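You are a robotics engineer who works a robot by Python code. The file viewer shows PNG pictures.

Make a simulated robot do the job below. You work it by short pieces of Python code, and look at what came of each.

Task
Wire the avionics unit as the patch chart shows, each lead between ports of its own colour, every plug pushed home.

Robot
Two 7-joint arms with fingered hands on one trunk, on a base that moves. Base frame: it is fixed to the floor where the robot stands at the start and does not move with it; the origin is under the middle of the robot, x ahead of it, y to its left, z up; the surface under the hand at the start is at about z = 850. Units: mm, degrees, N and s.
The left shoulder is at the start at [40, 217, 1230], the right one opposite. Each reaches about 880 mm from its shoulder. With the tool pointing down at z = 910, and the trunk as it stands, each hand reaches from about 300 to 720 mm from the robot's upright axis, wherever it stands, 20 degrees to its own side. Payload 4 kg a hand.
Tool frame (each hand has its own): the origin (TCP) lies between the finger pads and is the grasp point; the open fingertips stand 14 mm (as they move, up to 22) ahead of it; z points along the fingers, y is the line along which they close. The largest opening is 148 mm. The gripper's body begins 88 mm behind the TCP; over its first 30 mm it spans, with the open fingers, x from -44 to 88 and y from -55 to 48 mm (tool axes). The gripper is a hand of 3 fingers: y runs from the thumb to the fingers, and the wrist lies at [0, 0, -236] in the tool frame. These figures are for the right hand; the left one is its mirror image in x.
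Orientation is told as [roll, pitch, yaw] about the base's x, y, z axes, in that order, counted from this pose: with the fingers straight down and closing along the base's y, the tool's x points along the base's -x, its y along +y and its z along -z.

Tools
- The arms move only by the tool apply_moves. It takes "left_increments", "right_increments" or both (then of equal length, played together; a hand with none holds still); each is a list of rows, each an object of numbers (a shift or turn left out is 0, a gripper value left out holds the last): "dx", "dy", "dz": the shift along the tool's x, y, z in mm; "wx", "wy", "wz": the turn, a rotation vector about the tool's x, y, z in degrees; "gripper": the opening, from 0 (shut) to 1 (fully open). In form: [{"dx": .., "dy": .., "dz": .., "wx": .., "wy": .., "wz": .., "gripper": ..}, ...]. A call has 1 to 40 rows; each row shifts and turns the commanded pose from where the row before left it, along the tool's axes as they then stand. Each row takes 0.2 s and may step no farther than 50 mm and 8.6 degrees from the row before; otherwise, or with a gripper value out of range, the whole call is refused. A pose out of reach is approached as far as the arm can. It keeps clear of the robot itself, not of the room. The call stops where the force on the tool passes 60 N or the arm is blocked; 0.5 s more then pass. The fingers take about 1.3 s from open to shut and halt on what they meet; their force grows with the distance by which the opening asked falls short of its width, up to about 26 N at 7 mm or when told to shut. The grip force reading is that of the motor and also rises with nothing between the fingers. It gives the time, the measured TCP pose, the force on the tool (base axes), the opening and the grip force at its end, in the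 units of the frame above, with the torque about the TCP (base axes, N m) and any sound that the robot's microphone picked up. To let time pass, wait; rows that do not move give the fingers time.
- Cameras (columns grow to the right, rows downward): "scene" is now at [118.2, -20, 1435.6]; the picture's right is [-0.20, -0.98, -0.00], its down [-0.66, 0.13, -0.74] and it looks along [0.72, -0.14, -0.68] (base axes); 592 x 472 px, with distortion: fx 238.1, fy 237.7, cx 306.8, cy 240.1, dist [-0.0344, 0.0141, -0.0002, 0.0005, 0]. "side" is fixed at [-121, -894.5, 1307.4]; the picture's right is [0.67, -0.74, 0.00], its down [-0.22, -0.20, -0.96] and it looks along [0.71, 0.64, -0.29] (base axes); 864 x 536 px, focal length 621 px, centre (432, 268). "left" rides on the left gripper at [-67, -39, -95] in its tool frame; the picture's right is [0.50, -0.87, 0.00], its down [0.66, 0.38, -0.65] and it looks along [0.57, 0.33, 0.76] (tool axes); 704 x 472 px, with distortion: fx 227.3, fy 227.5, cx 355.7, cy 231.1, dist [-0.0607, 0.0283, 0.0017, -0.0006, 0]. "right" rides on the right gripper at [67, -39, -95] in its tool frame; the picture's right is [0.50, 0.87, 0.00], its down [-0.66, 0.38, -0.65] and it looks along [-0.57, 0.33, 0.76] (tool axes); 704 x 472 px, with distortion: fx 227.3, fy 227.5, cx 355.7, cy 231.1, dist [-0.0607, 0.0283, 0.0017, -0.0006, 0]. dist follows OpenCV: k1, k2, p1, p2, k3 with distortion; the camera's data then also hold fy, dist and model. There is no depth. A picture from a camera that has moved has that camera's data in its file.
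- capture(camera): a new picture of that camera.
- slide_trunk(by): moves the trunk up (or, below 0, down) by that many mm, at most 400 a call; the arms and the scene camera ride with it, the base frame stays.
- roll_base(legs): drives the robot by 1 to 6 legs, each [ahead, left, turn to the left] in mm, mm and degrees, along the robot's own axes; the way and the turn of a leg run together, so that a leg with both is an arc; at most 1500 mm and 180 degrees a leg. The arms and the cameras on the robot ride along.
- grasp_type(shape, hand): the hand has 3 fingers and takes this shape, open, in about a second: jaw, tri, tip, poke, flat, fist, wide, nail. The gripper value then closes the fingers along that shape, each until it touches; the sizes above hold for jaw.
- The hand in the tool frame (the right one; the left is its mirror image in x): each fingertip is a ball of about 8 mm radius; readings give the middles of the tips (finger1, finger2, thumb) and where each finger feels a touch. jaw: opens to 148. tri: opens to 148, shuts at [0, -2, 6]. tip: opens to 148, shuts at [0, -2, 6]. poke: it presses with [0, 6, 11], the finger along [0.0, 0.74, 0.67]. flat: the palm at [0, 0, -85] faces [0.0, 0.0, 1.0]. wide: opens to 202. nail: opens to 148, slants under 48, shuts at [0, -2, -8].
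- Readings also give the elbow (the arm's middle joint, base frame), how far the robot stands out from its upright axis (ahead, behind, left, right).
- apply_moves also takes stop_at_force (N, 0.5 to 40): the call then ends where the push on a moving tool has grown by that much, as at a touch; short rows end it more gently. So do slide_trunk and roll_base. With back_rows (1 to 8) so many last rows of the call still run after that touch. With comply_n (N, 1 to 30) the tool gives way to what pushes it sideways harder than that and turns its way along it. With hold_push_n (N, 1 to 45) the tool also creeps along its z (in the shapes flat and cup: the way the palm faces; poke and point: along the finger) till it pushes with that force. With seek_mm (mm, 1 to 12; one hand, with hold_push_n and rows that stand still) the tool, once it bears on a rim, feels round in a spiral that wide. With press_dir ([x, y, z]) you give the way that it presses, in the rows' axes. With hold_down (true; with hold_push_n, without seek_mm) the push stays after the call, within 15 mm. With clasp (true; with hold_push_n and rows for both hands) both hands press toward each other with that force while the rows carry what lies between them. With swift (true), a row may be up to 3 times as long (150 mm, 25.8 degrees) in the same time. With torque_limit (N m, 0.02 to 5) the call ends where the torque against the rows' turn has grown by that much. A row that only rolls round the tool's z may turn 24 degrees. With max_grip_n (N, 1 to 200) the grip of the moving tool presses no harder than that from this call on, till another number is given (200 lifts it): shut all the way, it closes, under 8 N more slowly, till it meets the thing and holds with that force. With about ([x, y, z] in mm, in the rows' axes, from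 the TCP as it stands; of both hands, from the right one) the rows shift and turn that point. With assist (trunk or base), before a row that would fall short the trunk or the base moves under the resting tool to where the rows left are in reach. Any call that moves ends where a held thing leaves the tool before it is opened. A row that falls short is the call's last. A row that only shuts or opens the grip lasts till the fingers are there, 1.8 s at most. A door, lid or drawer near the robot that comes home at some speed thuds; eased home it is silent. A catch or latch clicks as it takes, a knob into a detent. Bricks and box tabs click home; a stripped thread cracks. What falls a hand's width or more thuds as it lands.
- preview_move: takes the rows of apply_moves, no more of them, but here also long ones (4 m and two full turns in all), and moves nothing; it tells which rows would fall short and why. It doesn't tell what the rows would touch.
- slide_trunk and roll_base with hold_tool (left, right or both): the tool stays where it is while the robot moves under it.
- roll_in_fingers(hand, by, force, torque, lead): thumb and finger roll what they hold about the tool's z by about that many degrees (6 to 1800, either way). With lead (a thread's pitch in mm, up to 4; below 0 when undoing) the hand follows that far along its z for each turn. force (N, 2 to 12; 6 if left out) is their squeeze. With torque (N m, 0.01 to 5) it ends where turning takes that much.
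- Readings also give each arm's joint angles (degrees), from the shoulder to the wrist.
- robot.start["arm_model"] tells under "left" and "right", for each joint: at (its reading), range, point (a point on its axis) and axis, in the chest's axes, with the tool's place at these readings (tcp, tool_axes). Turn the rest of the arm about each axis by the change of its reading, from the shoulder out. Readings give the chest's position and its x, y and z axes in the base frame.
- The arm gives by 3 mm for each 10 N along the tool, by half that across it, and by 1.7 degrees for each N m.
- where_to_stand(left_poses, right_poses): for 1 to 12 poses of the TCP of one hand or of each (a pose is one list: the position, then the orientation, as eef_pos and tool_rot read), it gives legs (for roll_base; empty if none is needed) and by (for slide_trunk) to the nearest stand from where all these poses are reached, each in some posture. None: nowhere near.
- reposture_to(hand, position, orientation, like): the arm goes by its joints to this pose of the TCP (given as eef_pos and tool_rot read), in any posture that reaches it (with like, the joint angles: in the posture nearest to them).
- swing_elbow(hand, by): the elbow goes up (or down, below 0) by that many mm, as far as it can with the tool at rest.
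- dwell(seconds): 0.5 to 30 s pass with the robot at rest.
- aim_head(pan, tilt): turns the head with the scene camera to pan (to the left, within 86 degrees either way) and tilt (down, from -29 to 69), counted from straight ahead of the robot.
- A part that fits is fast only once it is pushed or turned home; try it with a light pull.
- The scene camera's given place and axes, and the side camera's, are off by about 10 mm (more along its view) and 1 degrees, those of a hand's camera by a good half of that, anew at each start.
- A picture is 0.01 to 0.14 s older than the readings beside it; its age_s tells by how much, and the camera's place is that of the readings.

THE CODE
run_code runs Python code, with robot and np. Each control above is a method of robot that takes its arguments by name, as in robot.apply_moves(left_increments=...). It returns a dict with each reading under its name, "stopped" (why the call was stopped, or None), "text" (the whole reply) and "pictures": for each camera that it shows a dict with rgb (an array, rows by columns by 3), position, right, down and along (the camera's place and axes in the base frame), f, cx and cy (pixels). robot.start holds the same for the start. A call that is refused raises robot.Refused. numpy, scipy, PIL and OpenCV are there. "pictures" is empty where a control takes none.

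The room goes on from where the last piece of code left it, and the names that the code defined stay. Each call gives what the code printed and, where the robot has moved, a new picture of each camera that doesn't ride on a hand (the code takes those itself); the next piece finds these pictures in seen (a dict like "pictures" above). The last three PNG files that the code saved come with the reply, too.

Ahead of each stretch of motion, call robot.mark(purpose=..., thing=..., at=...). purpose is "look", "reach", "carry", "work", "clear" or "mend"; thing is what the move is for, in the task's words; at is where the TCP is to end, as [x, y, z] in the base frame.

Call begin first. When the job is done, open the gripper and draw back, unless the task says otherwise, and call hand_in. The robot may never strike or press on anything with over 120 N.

Request:
begin()

```text
The code runs in /workdir/runs/start0.
t: 0.0
left_eef_pos: [504.7, 107.6, 1247.8]
left_tool_rot: [-0.1, 0.1, 0.0]
left_wrist_force: [0.3, 0.0, -0.3]
left_moment: [-0.01, -0.03, -0.01]
left_opening: 147.7
left_finger_force: 0.0
left_shape: jaw
left_fingertips: [[-70.9, 41.3, 6.1], [71.0, 40.5, 6.4], [0.7, -81.5, 5.9]]
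left_joint angles: [122.6, 22.0, -96.0, 79.3, -106.6, 127.0, -76.4]
left_elbow: [337.9, 328.1, 1418.4]
right_eef_pos: [382.6, -356.6, 1195.0]
right_tool_rot: [0.1, 0.1, 0.1]
right_wrist_force: [0.9, 0.2, 0.5]
right_moment: [-0.01, 0.01, 0.0]
right_opening: 147.8
right_finger_force: 0.0
right_shape: jaw
right_fingertips: [[70.6, 39.8, 5.7], [-70.5, 41.1, 6.0], [-0.3, -81.9, 6.8]]
right_joint angles: [-14.5, 131.7, 23.4, 111.5, -79.5, 94.9, 93.3]
right_elbow: [130.0, -480.9, 1464.0]
trunk travel left (down, up): [-400.0, 106.0]
robot x, y, heading: [4.0, 0.6, 0.1]
stands out: [599.0, 276.0, 395.0, 564.0]
chest position: [4.0, -3.0, 1230.0]
chest axes: [[1.0, 0.0, -0.0039], [0.0, 1.0, 0.001], [0.0039, -0.001, 1.0]]
head pan, tilt: [-11.3, 42.4]
at 0 s; pictures: scene, side
```

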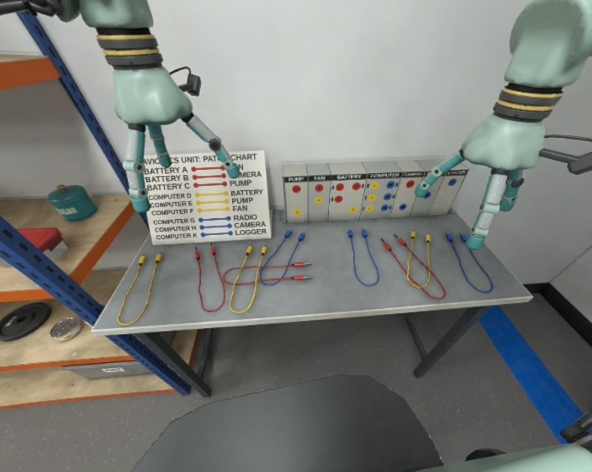

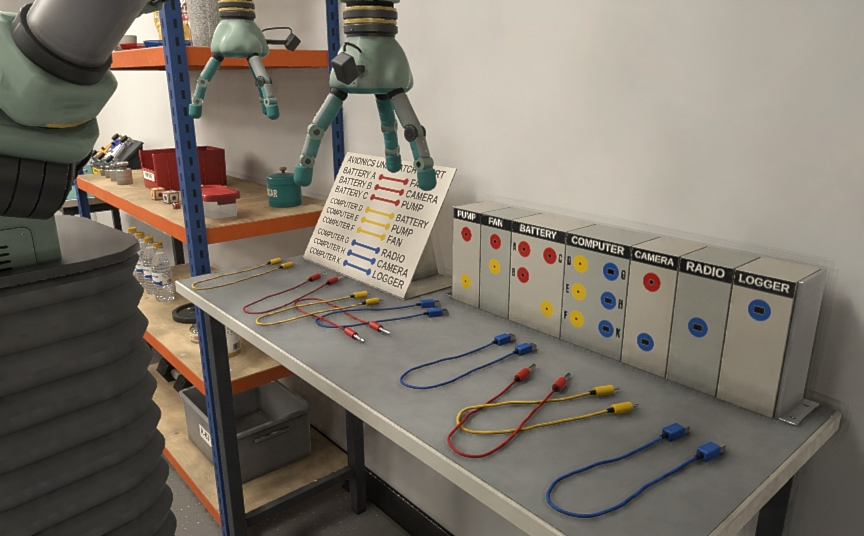

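```python
import cv2, os
from PIL import Image
print(robot.start.keys())
print({k:(v if k!='rgb' else v.shape) for k,v in robot.start['pictures']['scene'].items()})
print(robot.start['arm_model'])
def save(img,name,box=None,s=1):
    im=img
    if box is not None:
        x0,y0,x1,y1=box; im=img[y0:y1,x0:x1]
    if s!=1: im=cv2.resize(im,None,fx=s,fy=s,interpolation=cv2.INTER_CUBIC)
    Image.fromarray(im).save(name)
P0=robot.start['pictures']
save(P0['scene']['rgb'],'a.png',(90,130,540,340),3.5)
save(P0['side']['rgb'],'b.png',(170,130,864,536),2.3)
rl=robot.capture(camera='left'); rr=robot.capture(camera='right')
print(rl.keys()); print(rl['text'])
pl=rl['pictures']['left']; pr=rr['pictures']['right']
print({k:(v if k!='rgb' else v.shape) for k,v in pl.items()})
save(np.vstack([pl['rgb'],pr['rgb']]),'c.png',None,1.6)
```

```text
dict_keys(['stopped', 'text', 't', 'left_eef_pos', 'left_tool_rot', 'left_wrist_force', 'left_moment', 'left_opening', 'left_finger_force', 'left_shape', 'left_fingertips', 'left_joint angles', 'left_elbow', 'right_eef_pos', 'right_tool_rot', 'right_wrist_force', 'right_moment', 'right_opening', 'right_finger_force', 'right_shape', 'right_fingertips', 'right_joint angles', 'right_elbow', 'trunk travel left (down, up)', 'robot x, y, heading', 'stands out', 'chest position', 'chest axes', 'head pan, tilt', 'pictures', 'arm_model'])
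{'position': array([ 118.2,  -20. , 1435.6]), 'right': array([-1.957e-01, -9.807e-01, -3.000e-04]), 'down': array([-0.6647,  0.1328, -0.7352]), 'along': array([ 0.7211, -0.1437, -0.6778]), 'f': 238.1, 'cx': 306.8, 'cy': 240.1, 'fy': 237.7, 'dist': array([-0.0344,  0.0141, -0.0002,  0.0005,  0.    ]), 'model': 'radial', 'age_s': 0.015, 'rgb': (472, 592, 3)}
{'left': {'at': [122.57, 22.03, -96.01, 79.31, -106.59, 127.02, -76.44], 'range': [[-66.0, 170.0], [-23.0, 147.0], [-147.0, 147.0], [2.0, 144.0], [-164.0, 164.0], [-164.0, 164.0], [-172.0, 172.0]], 'point': [[35.2, 147.7, 0.8], [35.2, 217.8, 0.7], [120.5, 259.0, 55.7], [330.9, 327.3, 187.4], [397.0, 269.3, 219.9], [493.1, 111.3, 258.9], [493.5, 111.3, 203.9]], 'axis': [[0.0, -1.0, 0.001], [-0.5417, 0.0009, 0.8406], [-0.7792, -0.3757, -0.5017], [0.5056, 0.0962, -0.8574], [-0.5085, 0.8361, -0.2061], [0.199, 0.8426, 0.5004], [-0.007, 0.0014, 1.0]], 'slides': [False, False, False, False, False, False, False], 'tcp': [494.7, 111.0, 23.2], 'tool_axes': [[-1.0, -0.0006, -0.007], [-0.0006, 1.0, -0.0014], [0.007, -0.0014, -1.0]]}, 'right': {'at': [-14.49, 131.74, 23.42, 111.5, -79.52, 94.92, 93.33], 'range': [[-66.0, 170.0], [-23.0, 147.0], [-147.0, 147.0], [2.0, 144.0], [-164.0, 164.0], [-164.0, 164.0], [-172.0, 172.0]], 'point': [[35.2, -145.1, 1.1], [35.2, -215.3, 1.2], [53.1, -297.0, 72.0], [124.0, -479.6, 238.9], [213.4, -451.4, 241.7], [371.2, -353.3, 207.7], [371.6, -353.3, 152.7]], 'axis': [[0.0, -1.0, 0.001], [-0.9692, 0.0003, 0.2464], [0.164, -0.7455, 0.6459], [-0.2165, 0.6117, 0.7609], [0.8354, 0.5194, -0.1799], [-0.0465, 0.8642, -0.501], [0.0075, -0.0005, -1.0]], 'slides': [False, False, False, False, False, False, False], 'tcp': [373.0, -353.4, -28.0], 'tool_axes': [[-1.0, 0.0, -0.0075], [0.0, 1.0, -0.0005], [0.0075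, -0.0005, -1.0]]}}
dict_keys(['stopped', 'text', 'taken', 'pictures'])
taken
{'position': array([ 572. ,   69.3, 1342.8]), 'right': array([-4.996e-01, -8.662e-01,  5.000e-04]), 'down': array([-0.6544,  0.3779,  0.655 ]), 'along': array([-0.5675,  0.327 , -0.7557]), 'f': 227.3, 'cx': 355.7, 'cy': 231.1, 'fy': 227.5, 'dist': array([-0.0607,  0.0283,  0.0017, -0.0006,  0.    ]), 'model': 'radial', 'age_s': 0.025, 'rgb': (472, 704, 3)}
at 0 s; pictures: a.png, b.png, c.png
```

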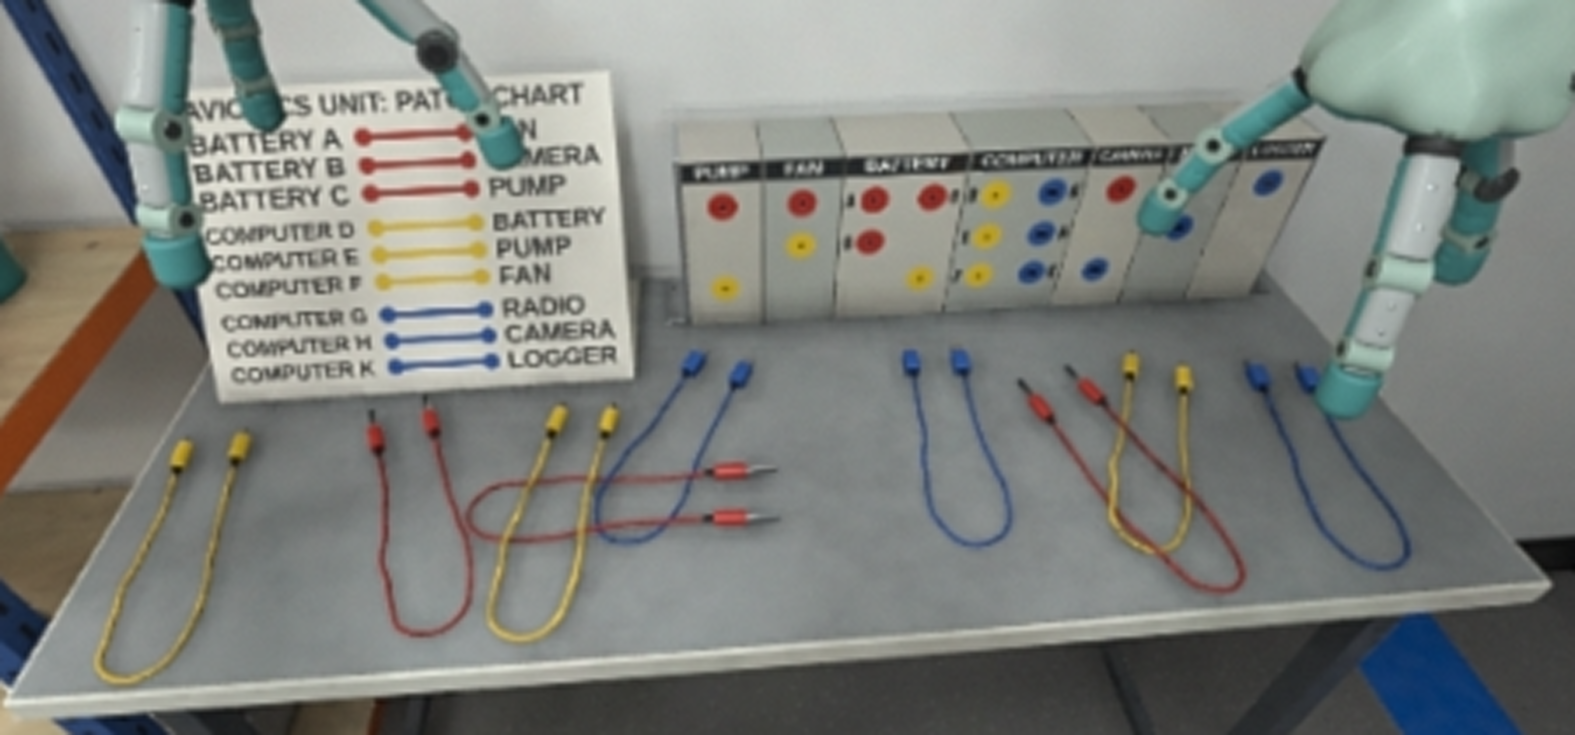

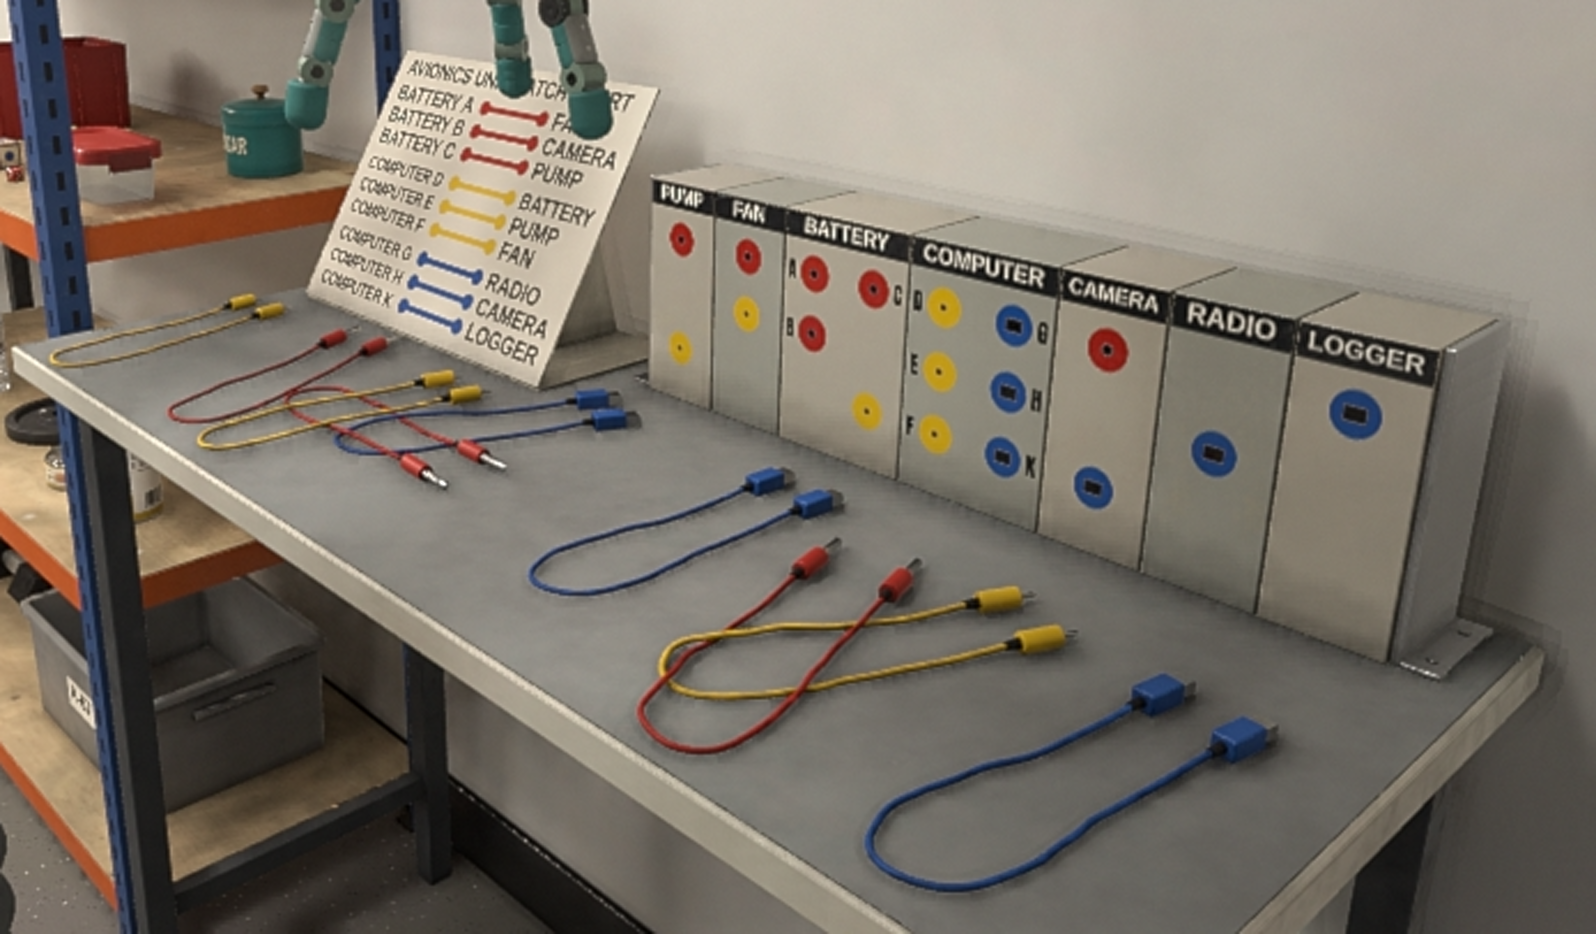

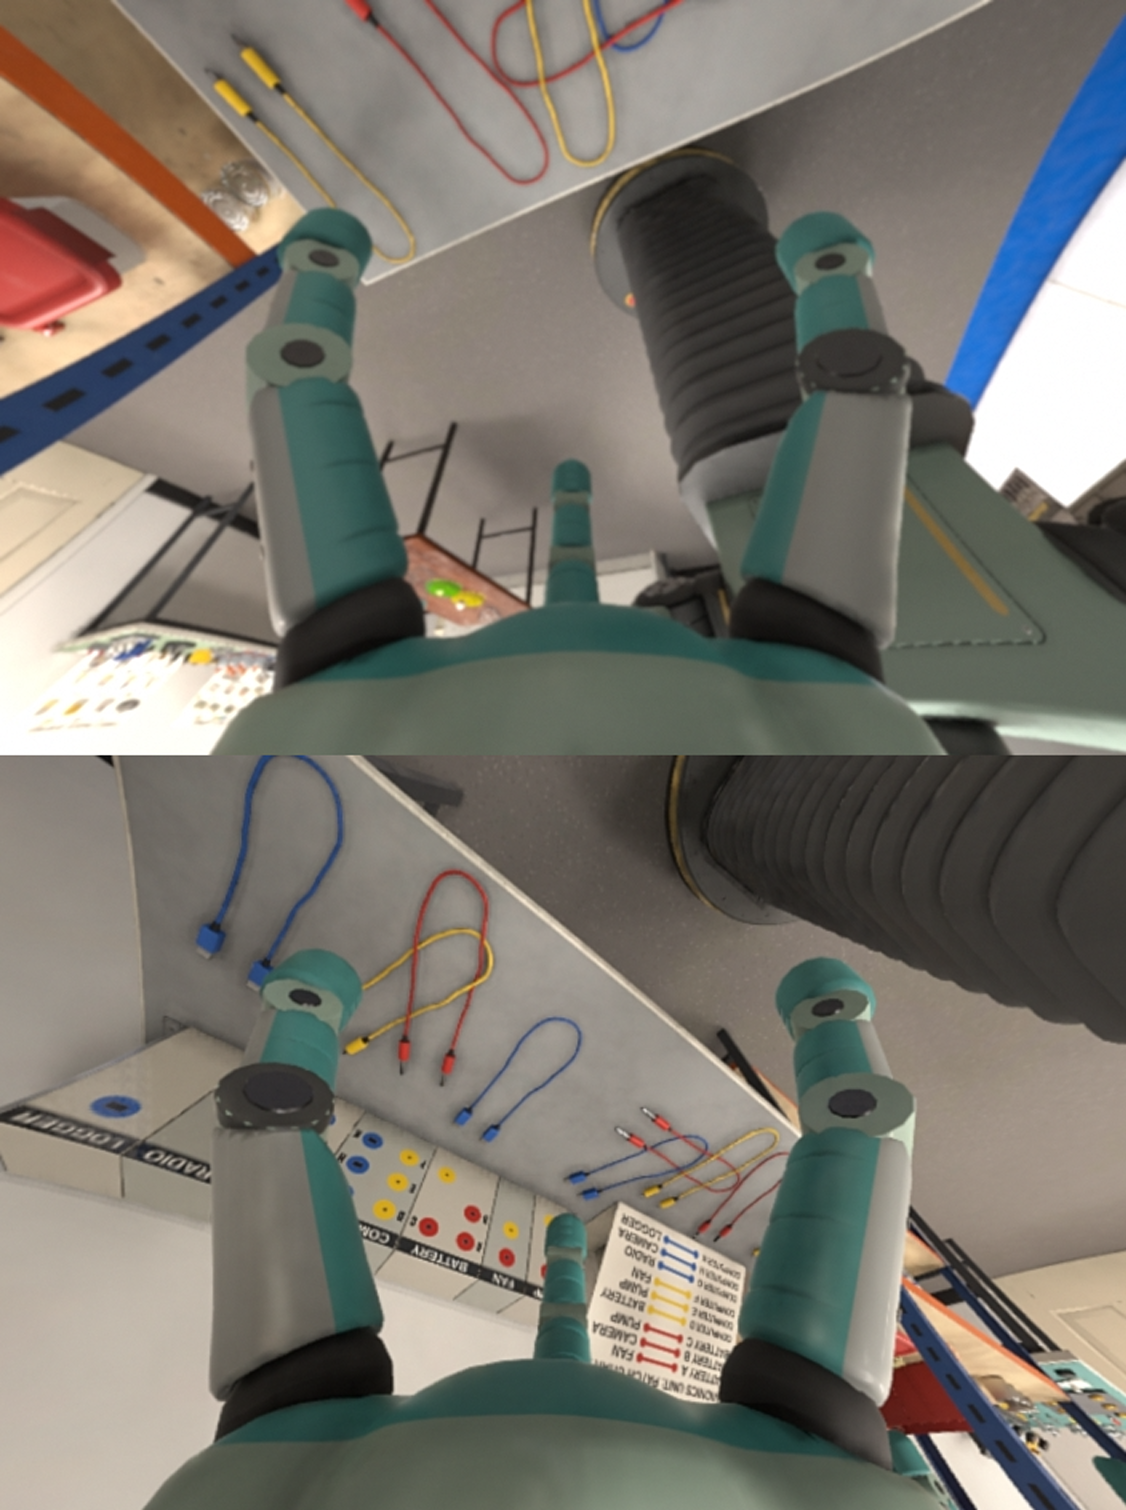

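```python
from scipy.spatial.transform import Rotation as Rot
from scipy.optimize import least_squares
np.set_printoptions(precision=1,suppress=True,linewidth=160)
def camK(c):
    return np.array([[c['f'],0,c['cx']],[0,c.get('fy',c['f']),c['cy']],[0,0,1.]]), np.array(c.get('dist',np.zeros(5)),float)
def camR(c):
    R=np.array([c['right'],c['down'],c['along']],float).T
    u,s,vt=np.linalg.svd(R); return u@vt
def proj(c,P):
    P=np.atleast_2d(np.array(P,float)); K,d=camK(c)
    q=(P-c['position'])@camR(c)
    x=q[:,0]/q[:,2]; y=q[:,1]/q[:,2]; r2=x*x+y*y
    k=1+d[0]*r2+d[1]*r2**2+d[4]*r2**3
    xd=x*k+2*d[2]*x*y+d[3]*(r2+2*x*x); yd=y*k+d[2]*(r2+2*y*y)+2*d[3]*x*y
    return np.stack([K[0,0]*xd+K[0,2],K[1,1]*yd+K[1,2]],1)
def ray(c,uv):
    K,d=camK(c)
    p=cv2.undistortPointsIter(np.array(uv,float).reshape(-1,1,2),K,d,None,None,(3,100,1e-9)).reshape(-1,2)
    v=np.c_[p,np.ones(len(p))]@camR(c).T
    return v/np.linalg.norm(v,axis=1)[:,None]
def onplane(c,uv,ax=2,val=850):
    v=ray(c,uv); t=(val-c['position'][ax])/v[:,ax]
    return c['position']+v*t[:,None]
def tri(obs):
    A=np.zeros((3,3));b=np.zeros(3)
    for c,uv in obs:
        v=ray(c,uv)[0]; M=np.eye(3)-np.outer(v,v); A+=M; b+=M@c['position']
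    P=np.linalg.solve(A,b)
    return P,[np.linalg.norm(proj(c,P)[0]-uv) for c,uv in obs]
def grid(img,name,box,s,step=10):
    x0,y0,x1,y1=box
    im=cv2.resize(img[y0:y1,x0:x1],None,fx=s,fy=s,interpolation=cv2.INTER_CUBIC).copy()
    for x in range((x0//step+1)*step,x1,step):
        X=int((x-x0+.5)*s); cv2.line(im,(X,0),(X,8),(255,255,0),1)
        if x%(2*step)==0: cv2.putText(im,str(x),(X-14,22),0,.45,(255,255,0),1)
    for y in range((y0//step+1)*step,y1,step):
        Y=int((y-y0+.5)*s); cv2.line(im,(0,Y),(8,Y),(255,255,0),1)
        if y%(2*step)==0: cv2.putText(im,str(y),(10,Y+5),0,.45,(255,255,0),1)
    if name: Image.fromarray(im).save(name)
    return im
def masks(img):
    h=cv2.cvtColor(img,cv2.COLOR_RGB2HSV); H,S,V=[h[...,i].astype(int) for i in range(3)]
    return dict(r=((H<8)|(H>170))&(S>110)&(V>50), y=(H>17)&(H<33)&(S>110)&(V>70), b=(H>100)&(H<122)&(S>110)&(V>40))
def blobs(img,col,amin=20,box=None):
    m=masks(img)[col].astype(np.uint8)
    cs,_=cv2.findContours(m,cv2.RETR_EXTERNAL,cv2.CHAIN_APPROX_NONE); out=[]
    for c in cs:
        a=cv2.contourArea(c)
        if a<amin: continue
        M=cv2.moments(c); u,v=M['m10']/M['m00'],M['m01']/M['m00']
        if box and not(box[0]<u<box[2] and box[1]<v<box[3]): continue
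        out.append((round(u,1),round(v,1),a))
    return sorted(out)
sc=P0['scene']; sd=P0['side']
for col in 'ryb':
    print(col,'scene',blobs(sc['rgb'],col,10,(280,170,470,220)))
    print(col,'side',blobs(sd['rgb'],col,30,(440,210,800,360)))
    print(col,'right',blobs(pr['rgb'],col,10,(30,200,370,350)))
grid(sd['rgb'],'a.png',(480,320,760,480),5.5)
grid(sd['rgb'],'b.png',(240,240,470,360),6.5)
grid(pr['rgb'],'c.png',(100,60,480,340),4)
```

```text
r scene [(296.0, 188.7, 33.5), (318.8, 187.7, 31.5), (338.1, 198.6, 26.5), (339.3, 186.7, 31.0), (356.0, 185.9, 30.0), (409.8, 183.8, 29.0)]
r side [(465.9, 233.6, 98.5), (495.0, 241.2, 113.5), (522.6, 274.6, 127.0), (523.6, 248.6, 132.5), (549.3, 255.3, 149.5), (651.2, 281.9, 238.5)]
r right [(267.4, 294.5, 101.5), (290.5, 303.6, 91.0), (294.8, 286.3, 72.0), (316.3, 313.5, 77.0), (339.2, 321.6, 12.0)]
y scene [(296.8, 211.9, 29.0), (318.4, 199.6, 31.0), (352.3, 209.0, 27.0), (369.1, 208.2, 24.5), (371.5, 197.0, 33.0), (374.2, 185.0, 34.0)]
y side [(465.4, 280.7, 98.5), (494.1, 266.0, 118.5), (546.4, 308.4, 148.0), (576.1, 318.4, 174.0), (578.1, 291.2, 179.0), (580.0, 263.3, 190.5)]
y right [(239.7, 283.6, 128.5), (248.0, 266.3, 106.0), (255.3, 251.0, 87.5), (278.8, 262.0, 77.5), (318.8, 296.5, 68.0), (342.2, 290.0, 21.5)]
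b scene [(384.3, 207.2, 18.0), (387.1, 196.3, 18.5), (390.2, 184.5, 24.5), (402.4, 206.7, 12.0), (426.9, 194.6, 15.5), (451.9, 181.7, 19.5)]
b side [(502.3, 338.9, 101.5), (523.4, 348.4, 111.5), (605.5, 328.4, 158.5), (607.8, 300.2, 167.0), (610.3, 271.2, 175.5), (644.9, 341.8, 180.5), (697.4, 327.0, 241.5), (758.9, 309.7, 311.0)]
b right [(74.6, 219.2, 79.5), (223.2, 255.5, 84.0), (232.3, 240.5, 61.0), (289.1, 225.5, 43.5), (306.3, 236.0, 41.5), (360.8, 263.4, 32.5), (368.8, 273.6, 30.0)]
at 0 s; pictures: a.png, b.png, c.png
```

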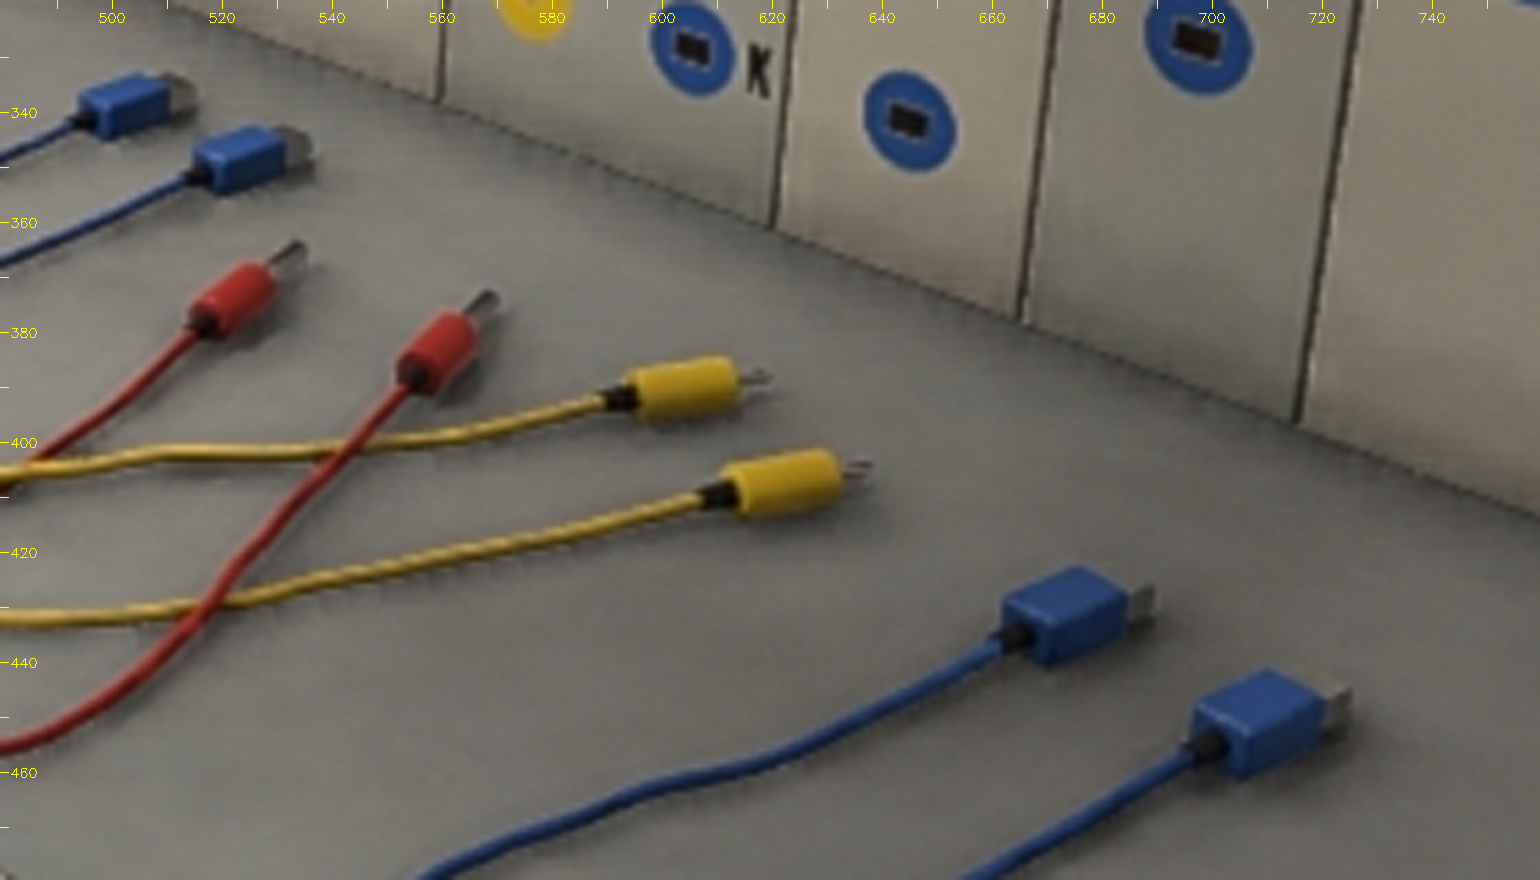

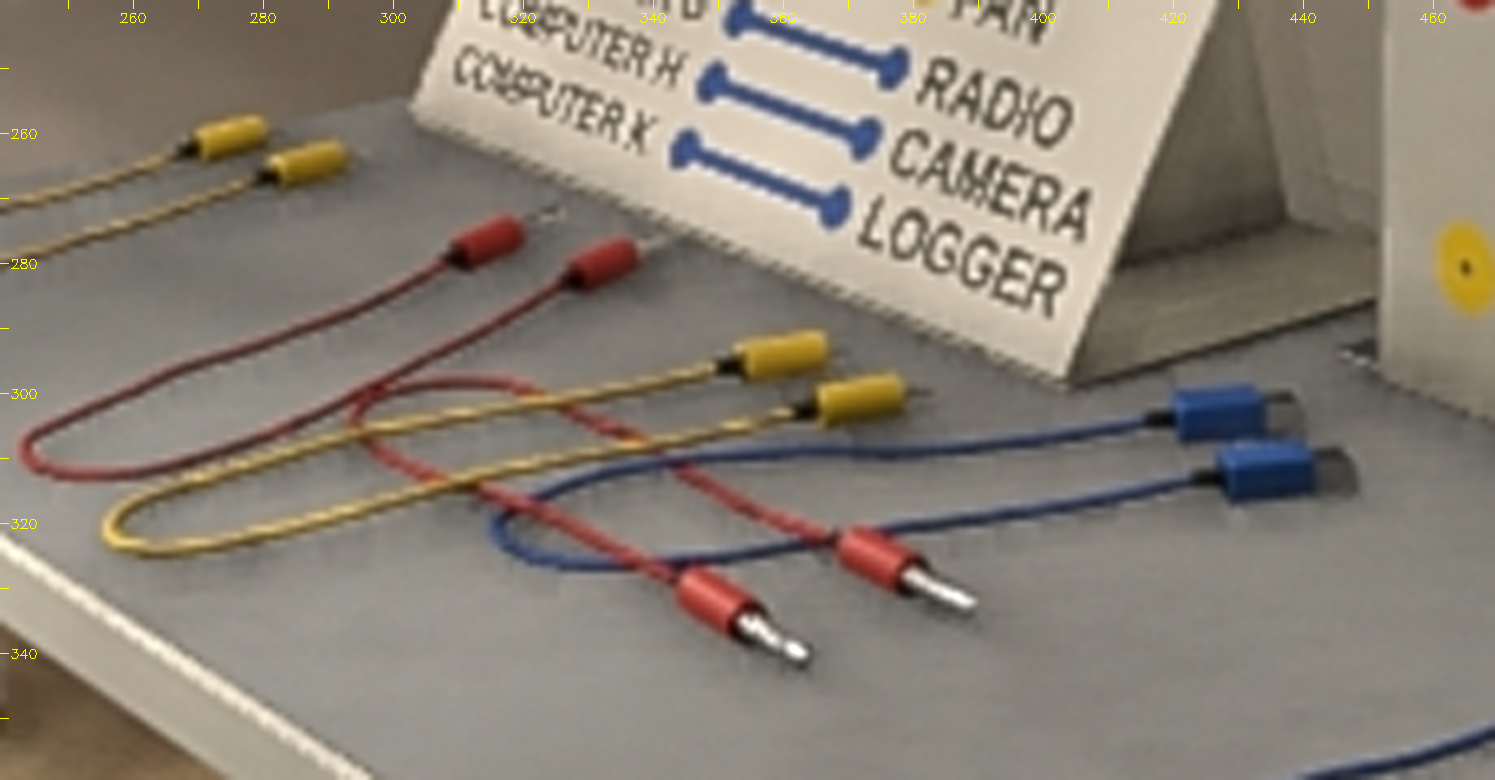

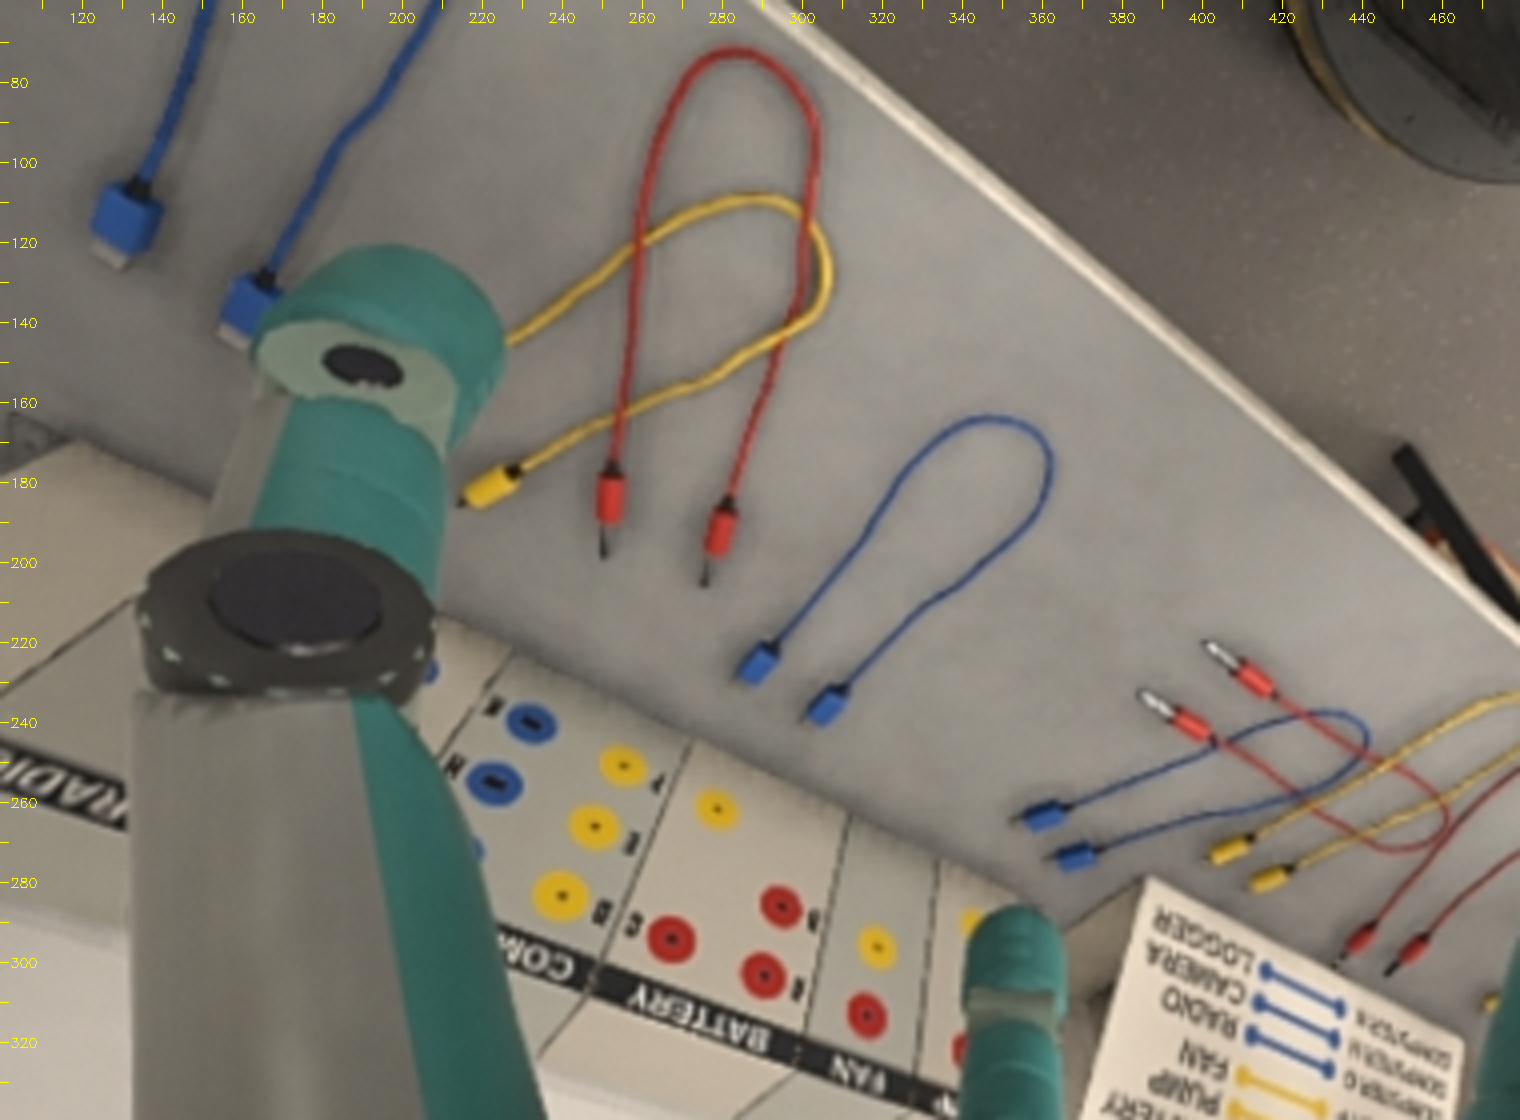

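```python
for col in 'ryb':
    print(col,'scene',blobs(sc['rgb'],col,6,(100,222,500,290)))
grid(sc['rgb'],'a.png',(90,220,330,340),6)
grid(sc['rgb'],'b.png',(330,210,540,320),7)
grid(pl['rgb'],'c.png',(100,0,460,190),4)
obs_sc=dict(PUMPr=(296.0,188.7),FANr=(318.8,187.7),B=(338.1,198.6),A=(339.3,186.7),C=(356.0,185.9),CAMr=(409.8,183.8),
 PUMPy=(296.8,211.9),FANy=(318.4,199.6),BATy=(352.3,209),F=(369.1,208.2),E=(371.5,197),D=(374.2,185),K=(384.3,207.2),H=(387.1,196.3),G=(390.2,184.5),CAMb=(402.4,206.7),LOG=(451.9,181.7))
obs_sd=dict(PUMPr=(465.9,233.6),FANr=(495.0,241.2),B=(522.6,274.6),A=(523.6,248.6),C=(549.3,255.3),CAMr=(651.2,281.9),
 PUMPy=(465.4,280.7),FANy=(494.1,266.0),BATy=(546.4,308.4),F=(576.1,318.4),E=(578.1,291.2),D=(580.0,263.3),K=(605.5,328.4),H=(607.8,300.2),G=(610.3,271.2),CAMb=(644.9,341.8),RAD=(697.4,327.0),LOG=(758.9,309.7))
obs_r=dict(C=(267.4,294.5),A=(290.5,303.6),B=(294.8,286.3),FANr=(316.3,313.5),D=(239.7,283.6),E=(248.0,266.3),F=(255.3,251.0),BATy=(278.8,262.0),FANy=(318.8,296.5),H=(223.2,255.5),K=(232.3,240.5))
for k in obs_sc:
    o=[(sc,obs_sc[k]),(sd,obs_sd[k])]
    if k in obs_r: o.append((pr,obs_r[k]))
    P,e=tri(o); print(k,P,np.array(e))
```

```text
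r scene [(197.0, 254.8, 16.5), (212.7, 250.3, 17.0), (298.2, 264.4, 23.5), (298.2, 277.5, 23.0), (386.9, 246.0, 19.5), (401.3, 241.4, 17.0)]
y scene [(141.5, 259.7, 27.0), (158.4, 257.0, 24.5), (248.9, 249.5, 21.0), (263.5, 249.9, 23.5), (407.5, 273.5, 6.0), (412.5, 233.8, 13.0), (427.8, 237.6, 17.0)]
b scene [(287.6, 233.5, 20.0), (301.0, 236.8, 20.0), (349.9, 233.1, 18.5), (364.0, 233.1, 19.5), (448.9, 237.3, 28.0), (463.3, 237.8, 24.0)]
PUMPr [ 830.6 -123.8 1009.8] [0.8 1.3]
FANr [ 822.5 -207.8 1004.4] [2.3 3.2 5. ]
B [ 812.5 -279.7  955.3] [2.7 2.5 4.9]
A [ 812.8 -279.6 1004.8] [2.6 2.9 5.4]
C [ 805.  -338.5 1004.9] [2.9 2.7 5.8]
CAMr [ 789.7 -529.5 1007.3] [0.9 2. ]
PUMPy [ 832.2 -123.9  909.8] [0.9 1.7]
FANy [ 821.6 -207.9  955.4] [2.4 2.9 4.6]
BATy [ 804.8 -338.1  905.7] [2.8 1.9 4.7]
F [ 796.3 -402.6  905.8] [2.9 1.6 5.2]
E [ 796.7 -402.9  955.4] [3.  1.9 5.7]
D [ 796.5 -403.3 1005.1] [3.1 2.3 6.3]
K [ 789.1 -461.3  906.1] [3.2 1.1 5.5]
H [ 789.3 -461.2  955.2] [3.1 1.6 6.1]
G [ 797.1 -456.9 1007.9] [0.9 1.9]
CAMb [ 790.1 -530.1  906.8] [1.  2.4]
LOG [ 774.  -689.7 1007.1] [1.1 2.8]
at 0 s; pictures: a.png, b.png, c.png
```

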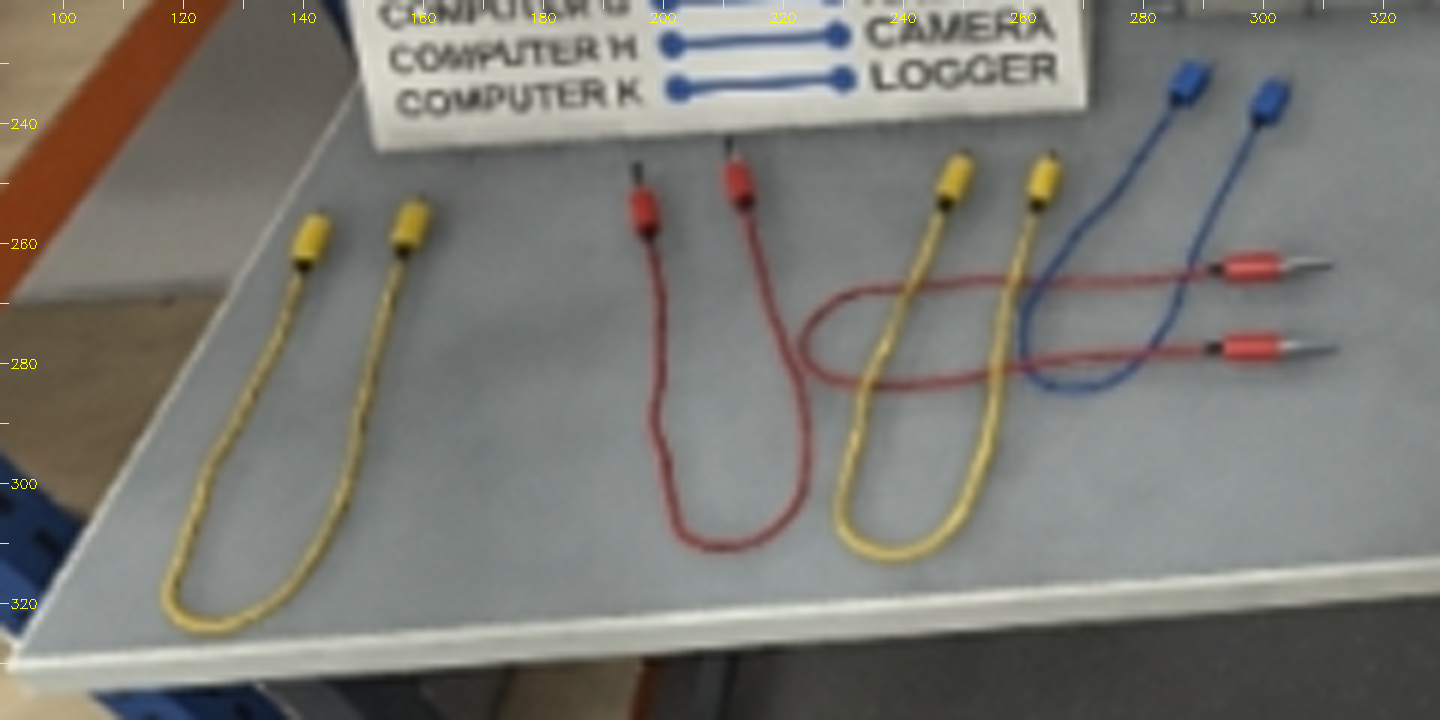

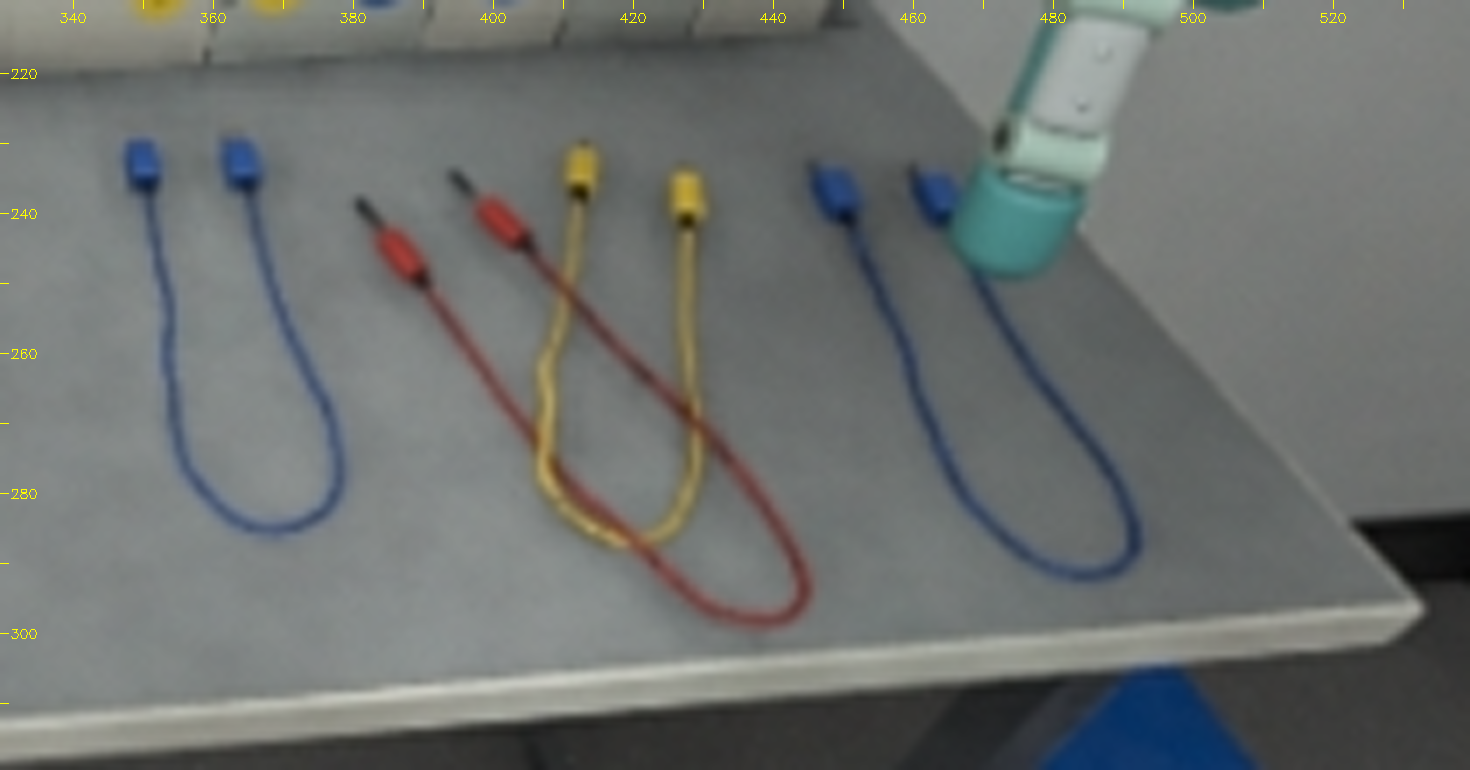

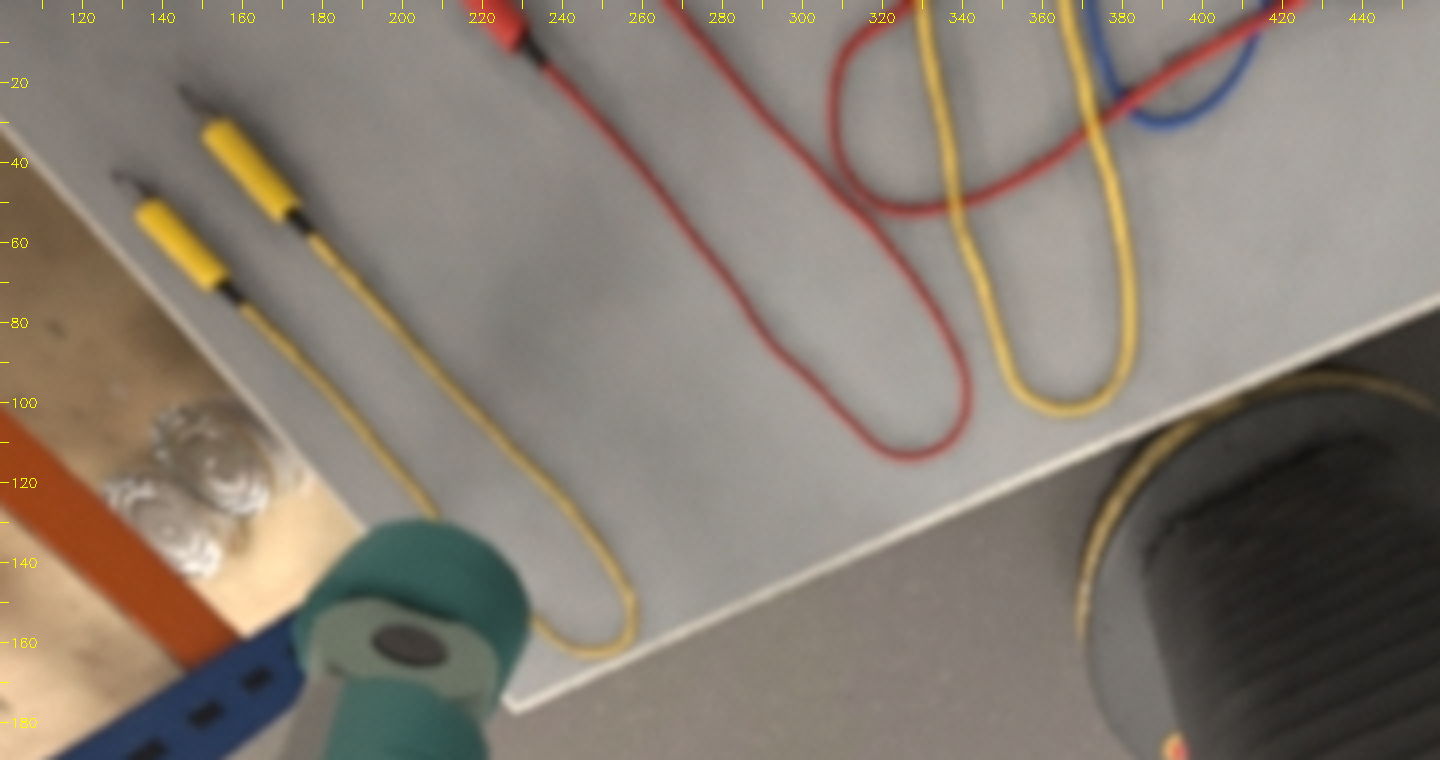

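```python
obs_sc.update(Y1a=(141.5,259.7),Y1b=(158.4,257.0),R1a=(197,254.8),R1b=(212.7,250.3),Y2a=(248.9,249.5),Y2b=(263.5,249.9),B1a=(287.6,233.5),B1b=(301,236.8),R2a=(298.2,264.4),R2b=(298.2,277.5),B2a=(349.9,233.1),B2b=(364,233.1),R3a=(386.9,246),R3b=(401.3,241.4),Y3a=(412.5,233.8),Y3b=(427.8,237.6),B3a=(448.9,237.3),B3b=(463.3,237.8))
obs_sd.update(Y1a=(274.9,260.6),Y1b=(286.9,264.6),R1a=(314.6,276.6),R1b=(332.3,280.0),Y2a=(359.8,294.0),Y2b=(371.8,300.9),B1a=(426.9,303.0),B1b=(434.3,312.1),R2a=(374.6,325.5),R2b=(350.3,332),B2a=(502.2,338.8),B2b=(523.1,348.4),R3a=(521.9,374.0),R3b=(559.1,383.7),Y3a=(603.7,390.2),Y3b=(621.9,407.7),B3a=(673,431.5),B3b=(708,451))
obs_r.update(B3b=(131.3,114),Y3a=(221.8,181),R3b=(252.3,184.3),R3a=(279.8,192.8),B2b=(289.1,225.5),B2a=(306.3,236),B1b=(360.8,263.4),B1a=(368.8,273.6),R2b=(413.3,229.3),R2a=(397,240.5),Y2b=(406.8,272),Y2a=(416.8,279.3),R1b=(439.8,294.8),R1a=(452.8,297.5),LOG=(71.8,219.4))
obs_l=dict(Y1a=(145,60.8),Y1b=(162.3,42.3))
def adj(c,p):
    R=camR(c); c2=dict(c); R2=R@Rot.from_rotvec(np.radians(p[3:6])).as_matrix()
    c2['position']=c['position']+R@p[:3]; c2['right'],c2['down'],c2['along']=R2.T
    return c2
portn=['PUMPr','FANr','A','B','C','CAMr','PUMPy','FANy','BATy','D','E','F','G','H','K','CAMb','RAD','LOG']
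plugn=[k for k in obs_sc if k not in portn]
names=portn+plugn
X0=[]
for k in names:
    if k=='RAD': X0.append([780,-610,955]); continue
    X0.append(tri([(sc,obs_sc[k]),(sd,obs_sd[k])])[0])
X0=np.array(X0)
cams=[(sc,obs_sc,7,.7),(sd,obs_sd,7,.7),(pr,obs_r,3.5,.4),(pl,obs_l,3.5,.4)]
def res(x):
    cp=x[:24].reshape(4,6); pa=x[24:27]; X=x[27:].reshape(-1,3); r=[]
    for (c,o,s1,s2),p in zip(cams,cp):
        idx=[names.index(k) for k in o]
        r+=list(((proj(adj(c,p),X[idx])-np.array(list(o.values())))/.4).ravel())
        r+=list(p[:3]/s1)+list(p[3:]/s2)
    r+=list((X[:18,0]-pa[0]-pa[1]*X[:18,1])/.3)
    r+=list((X[18:,2]-pa[2])/.7); r.append((pa[2]-857)/3)
    for row in (['PUMPr','FANr','A','C','D','G','CAMr','LOG'],['FANy','B','E','H','RAD'],['PUMPy','BATy','F','K','CAMb']):
        z=X[[names.index(k) for k in row],2]; r+=list((z-z.mean())/.3)
    return np.array(r)
s=least_squares(res,np.r_[np.zeros(24),840,.1,857,X0.ravel()])
cp=s.x[:24].reshape(4,6); print(np.round(cp,2),s.x[24:27],np.degrees(s.x[25]),np.sqrt(np.mean(s.fun**2)))
MAP=dict(zip(names,s.x[27:].reshape(-1,3)))
for k in names: print(k,MAP[k])
SC=adj(sc,cp[0]);SD=adj(sd,cp[1])
print('table corners',onplane(SC,[(90.8,329.8),(532.8,296)],2,850), onplane(SD,[(176,281),(841,413)],2,850))
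print('chart',onplane(SC,[(152,244),(270.5,237)],2,850))
```

```text
[[ 4.4  4.3  1.6 -0.6  0.4  0.6]
 [ 0.9  7.3  6.2 -0.2  0.4  0.2]
 [ 1.9  1.4 -3.6  0.3 -0.4 -1. ]
 [-0.5 -0.7 -2.   0.2 -0.2 -0.1]] [846.9   0.1 855.9] 7.160410113477617 0.3503431494366505
PUMPr [ 829.9 -135.9  997.6]
FANr [ 820.  -215.   997.5]
A [ 811.1 -286.5  997.6]
B [ 811.1 -286.7  947.8]
C [ 803.7 -345.4  997.6]
CAMr [ 779.3 -540.5  997.5]
PUMPy [ 829.9 -136.1  897.9]
FANy [ 820.  -215.   947.8]
BATy [ 803.7 -345.4  897.9]
D [ 795.6 -410.2  997.6]
E [ 795.7 -410.2  947.8]
F [ 795.6 -410.1  897.9]
G [ 788.4 -468.5  997.6]
H [ 788.3 -468.7  947.8]
K [ 788.3 -469.   897.9]
CAMb [ 779.3 -540.8  897.9]
RAD [ 769.5 -619.7  947.8]
LOG [ 759.7 -698.4  997.7]
Y1a [737.1 402.8 855.8]
Y1b [736.3 351.1 856.1]
R1a [722.3 224.5 855.8]
R1b [733.4 174.2 855.8]
Y2a [709.4  53.3 856.1]
Y2b [698.1   4.3 855.9]
B1a [764.3 -88.9 855.7]
B1b [ 736.9 -133.5  855.6]
R2a [609.8 -98.8 856.1]
R2b [558.4 -88.7 856.4]
B2a [ 718.7 -310.4  855.9]
B2b [ 708.5 -361.1  856. ]
R3a [ 628.5 -412.4  855.7]
R3b [ 638.9 -472.4  855.7]
Y3a [ 664.9 -532.5  855.9]
Y3b [ 635.  -575.2  855.9]
B3a [ 621.7 -652.3  855.9]
B3b [ 607.4 -701.5  855.5]
table corners [[ 506.3  467.4  850. ]
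 [ 352.7 -738.7  850. ]] [[ 500.4  450.   850. ]
 [ 834.1 -805.3  850. ]]
chart [[817.  392.5 850. ]
 [764.7 -25.3 850. ]]
at 0 s; pictures: none, as the robot has not moved
```

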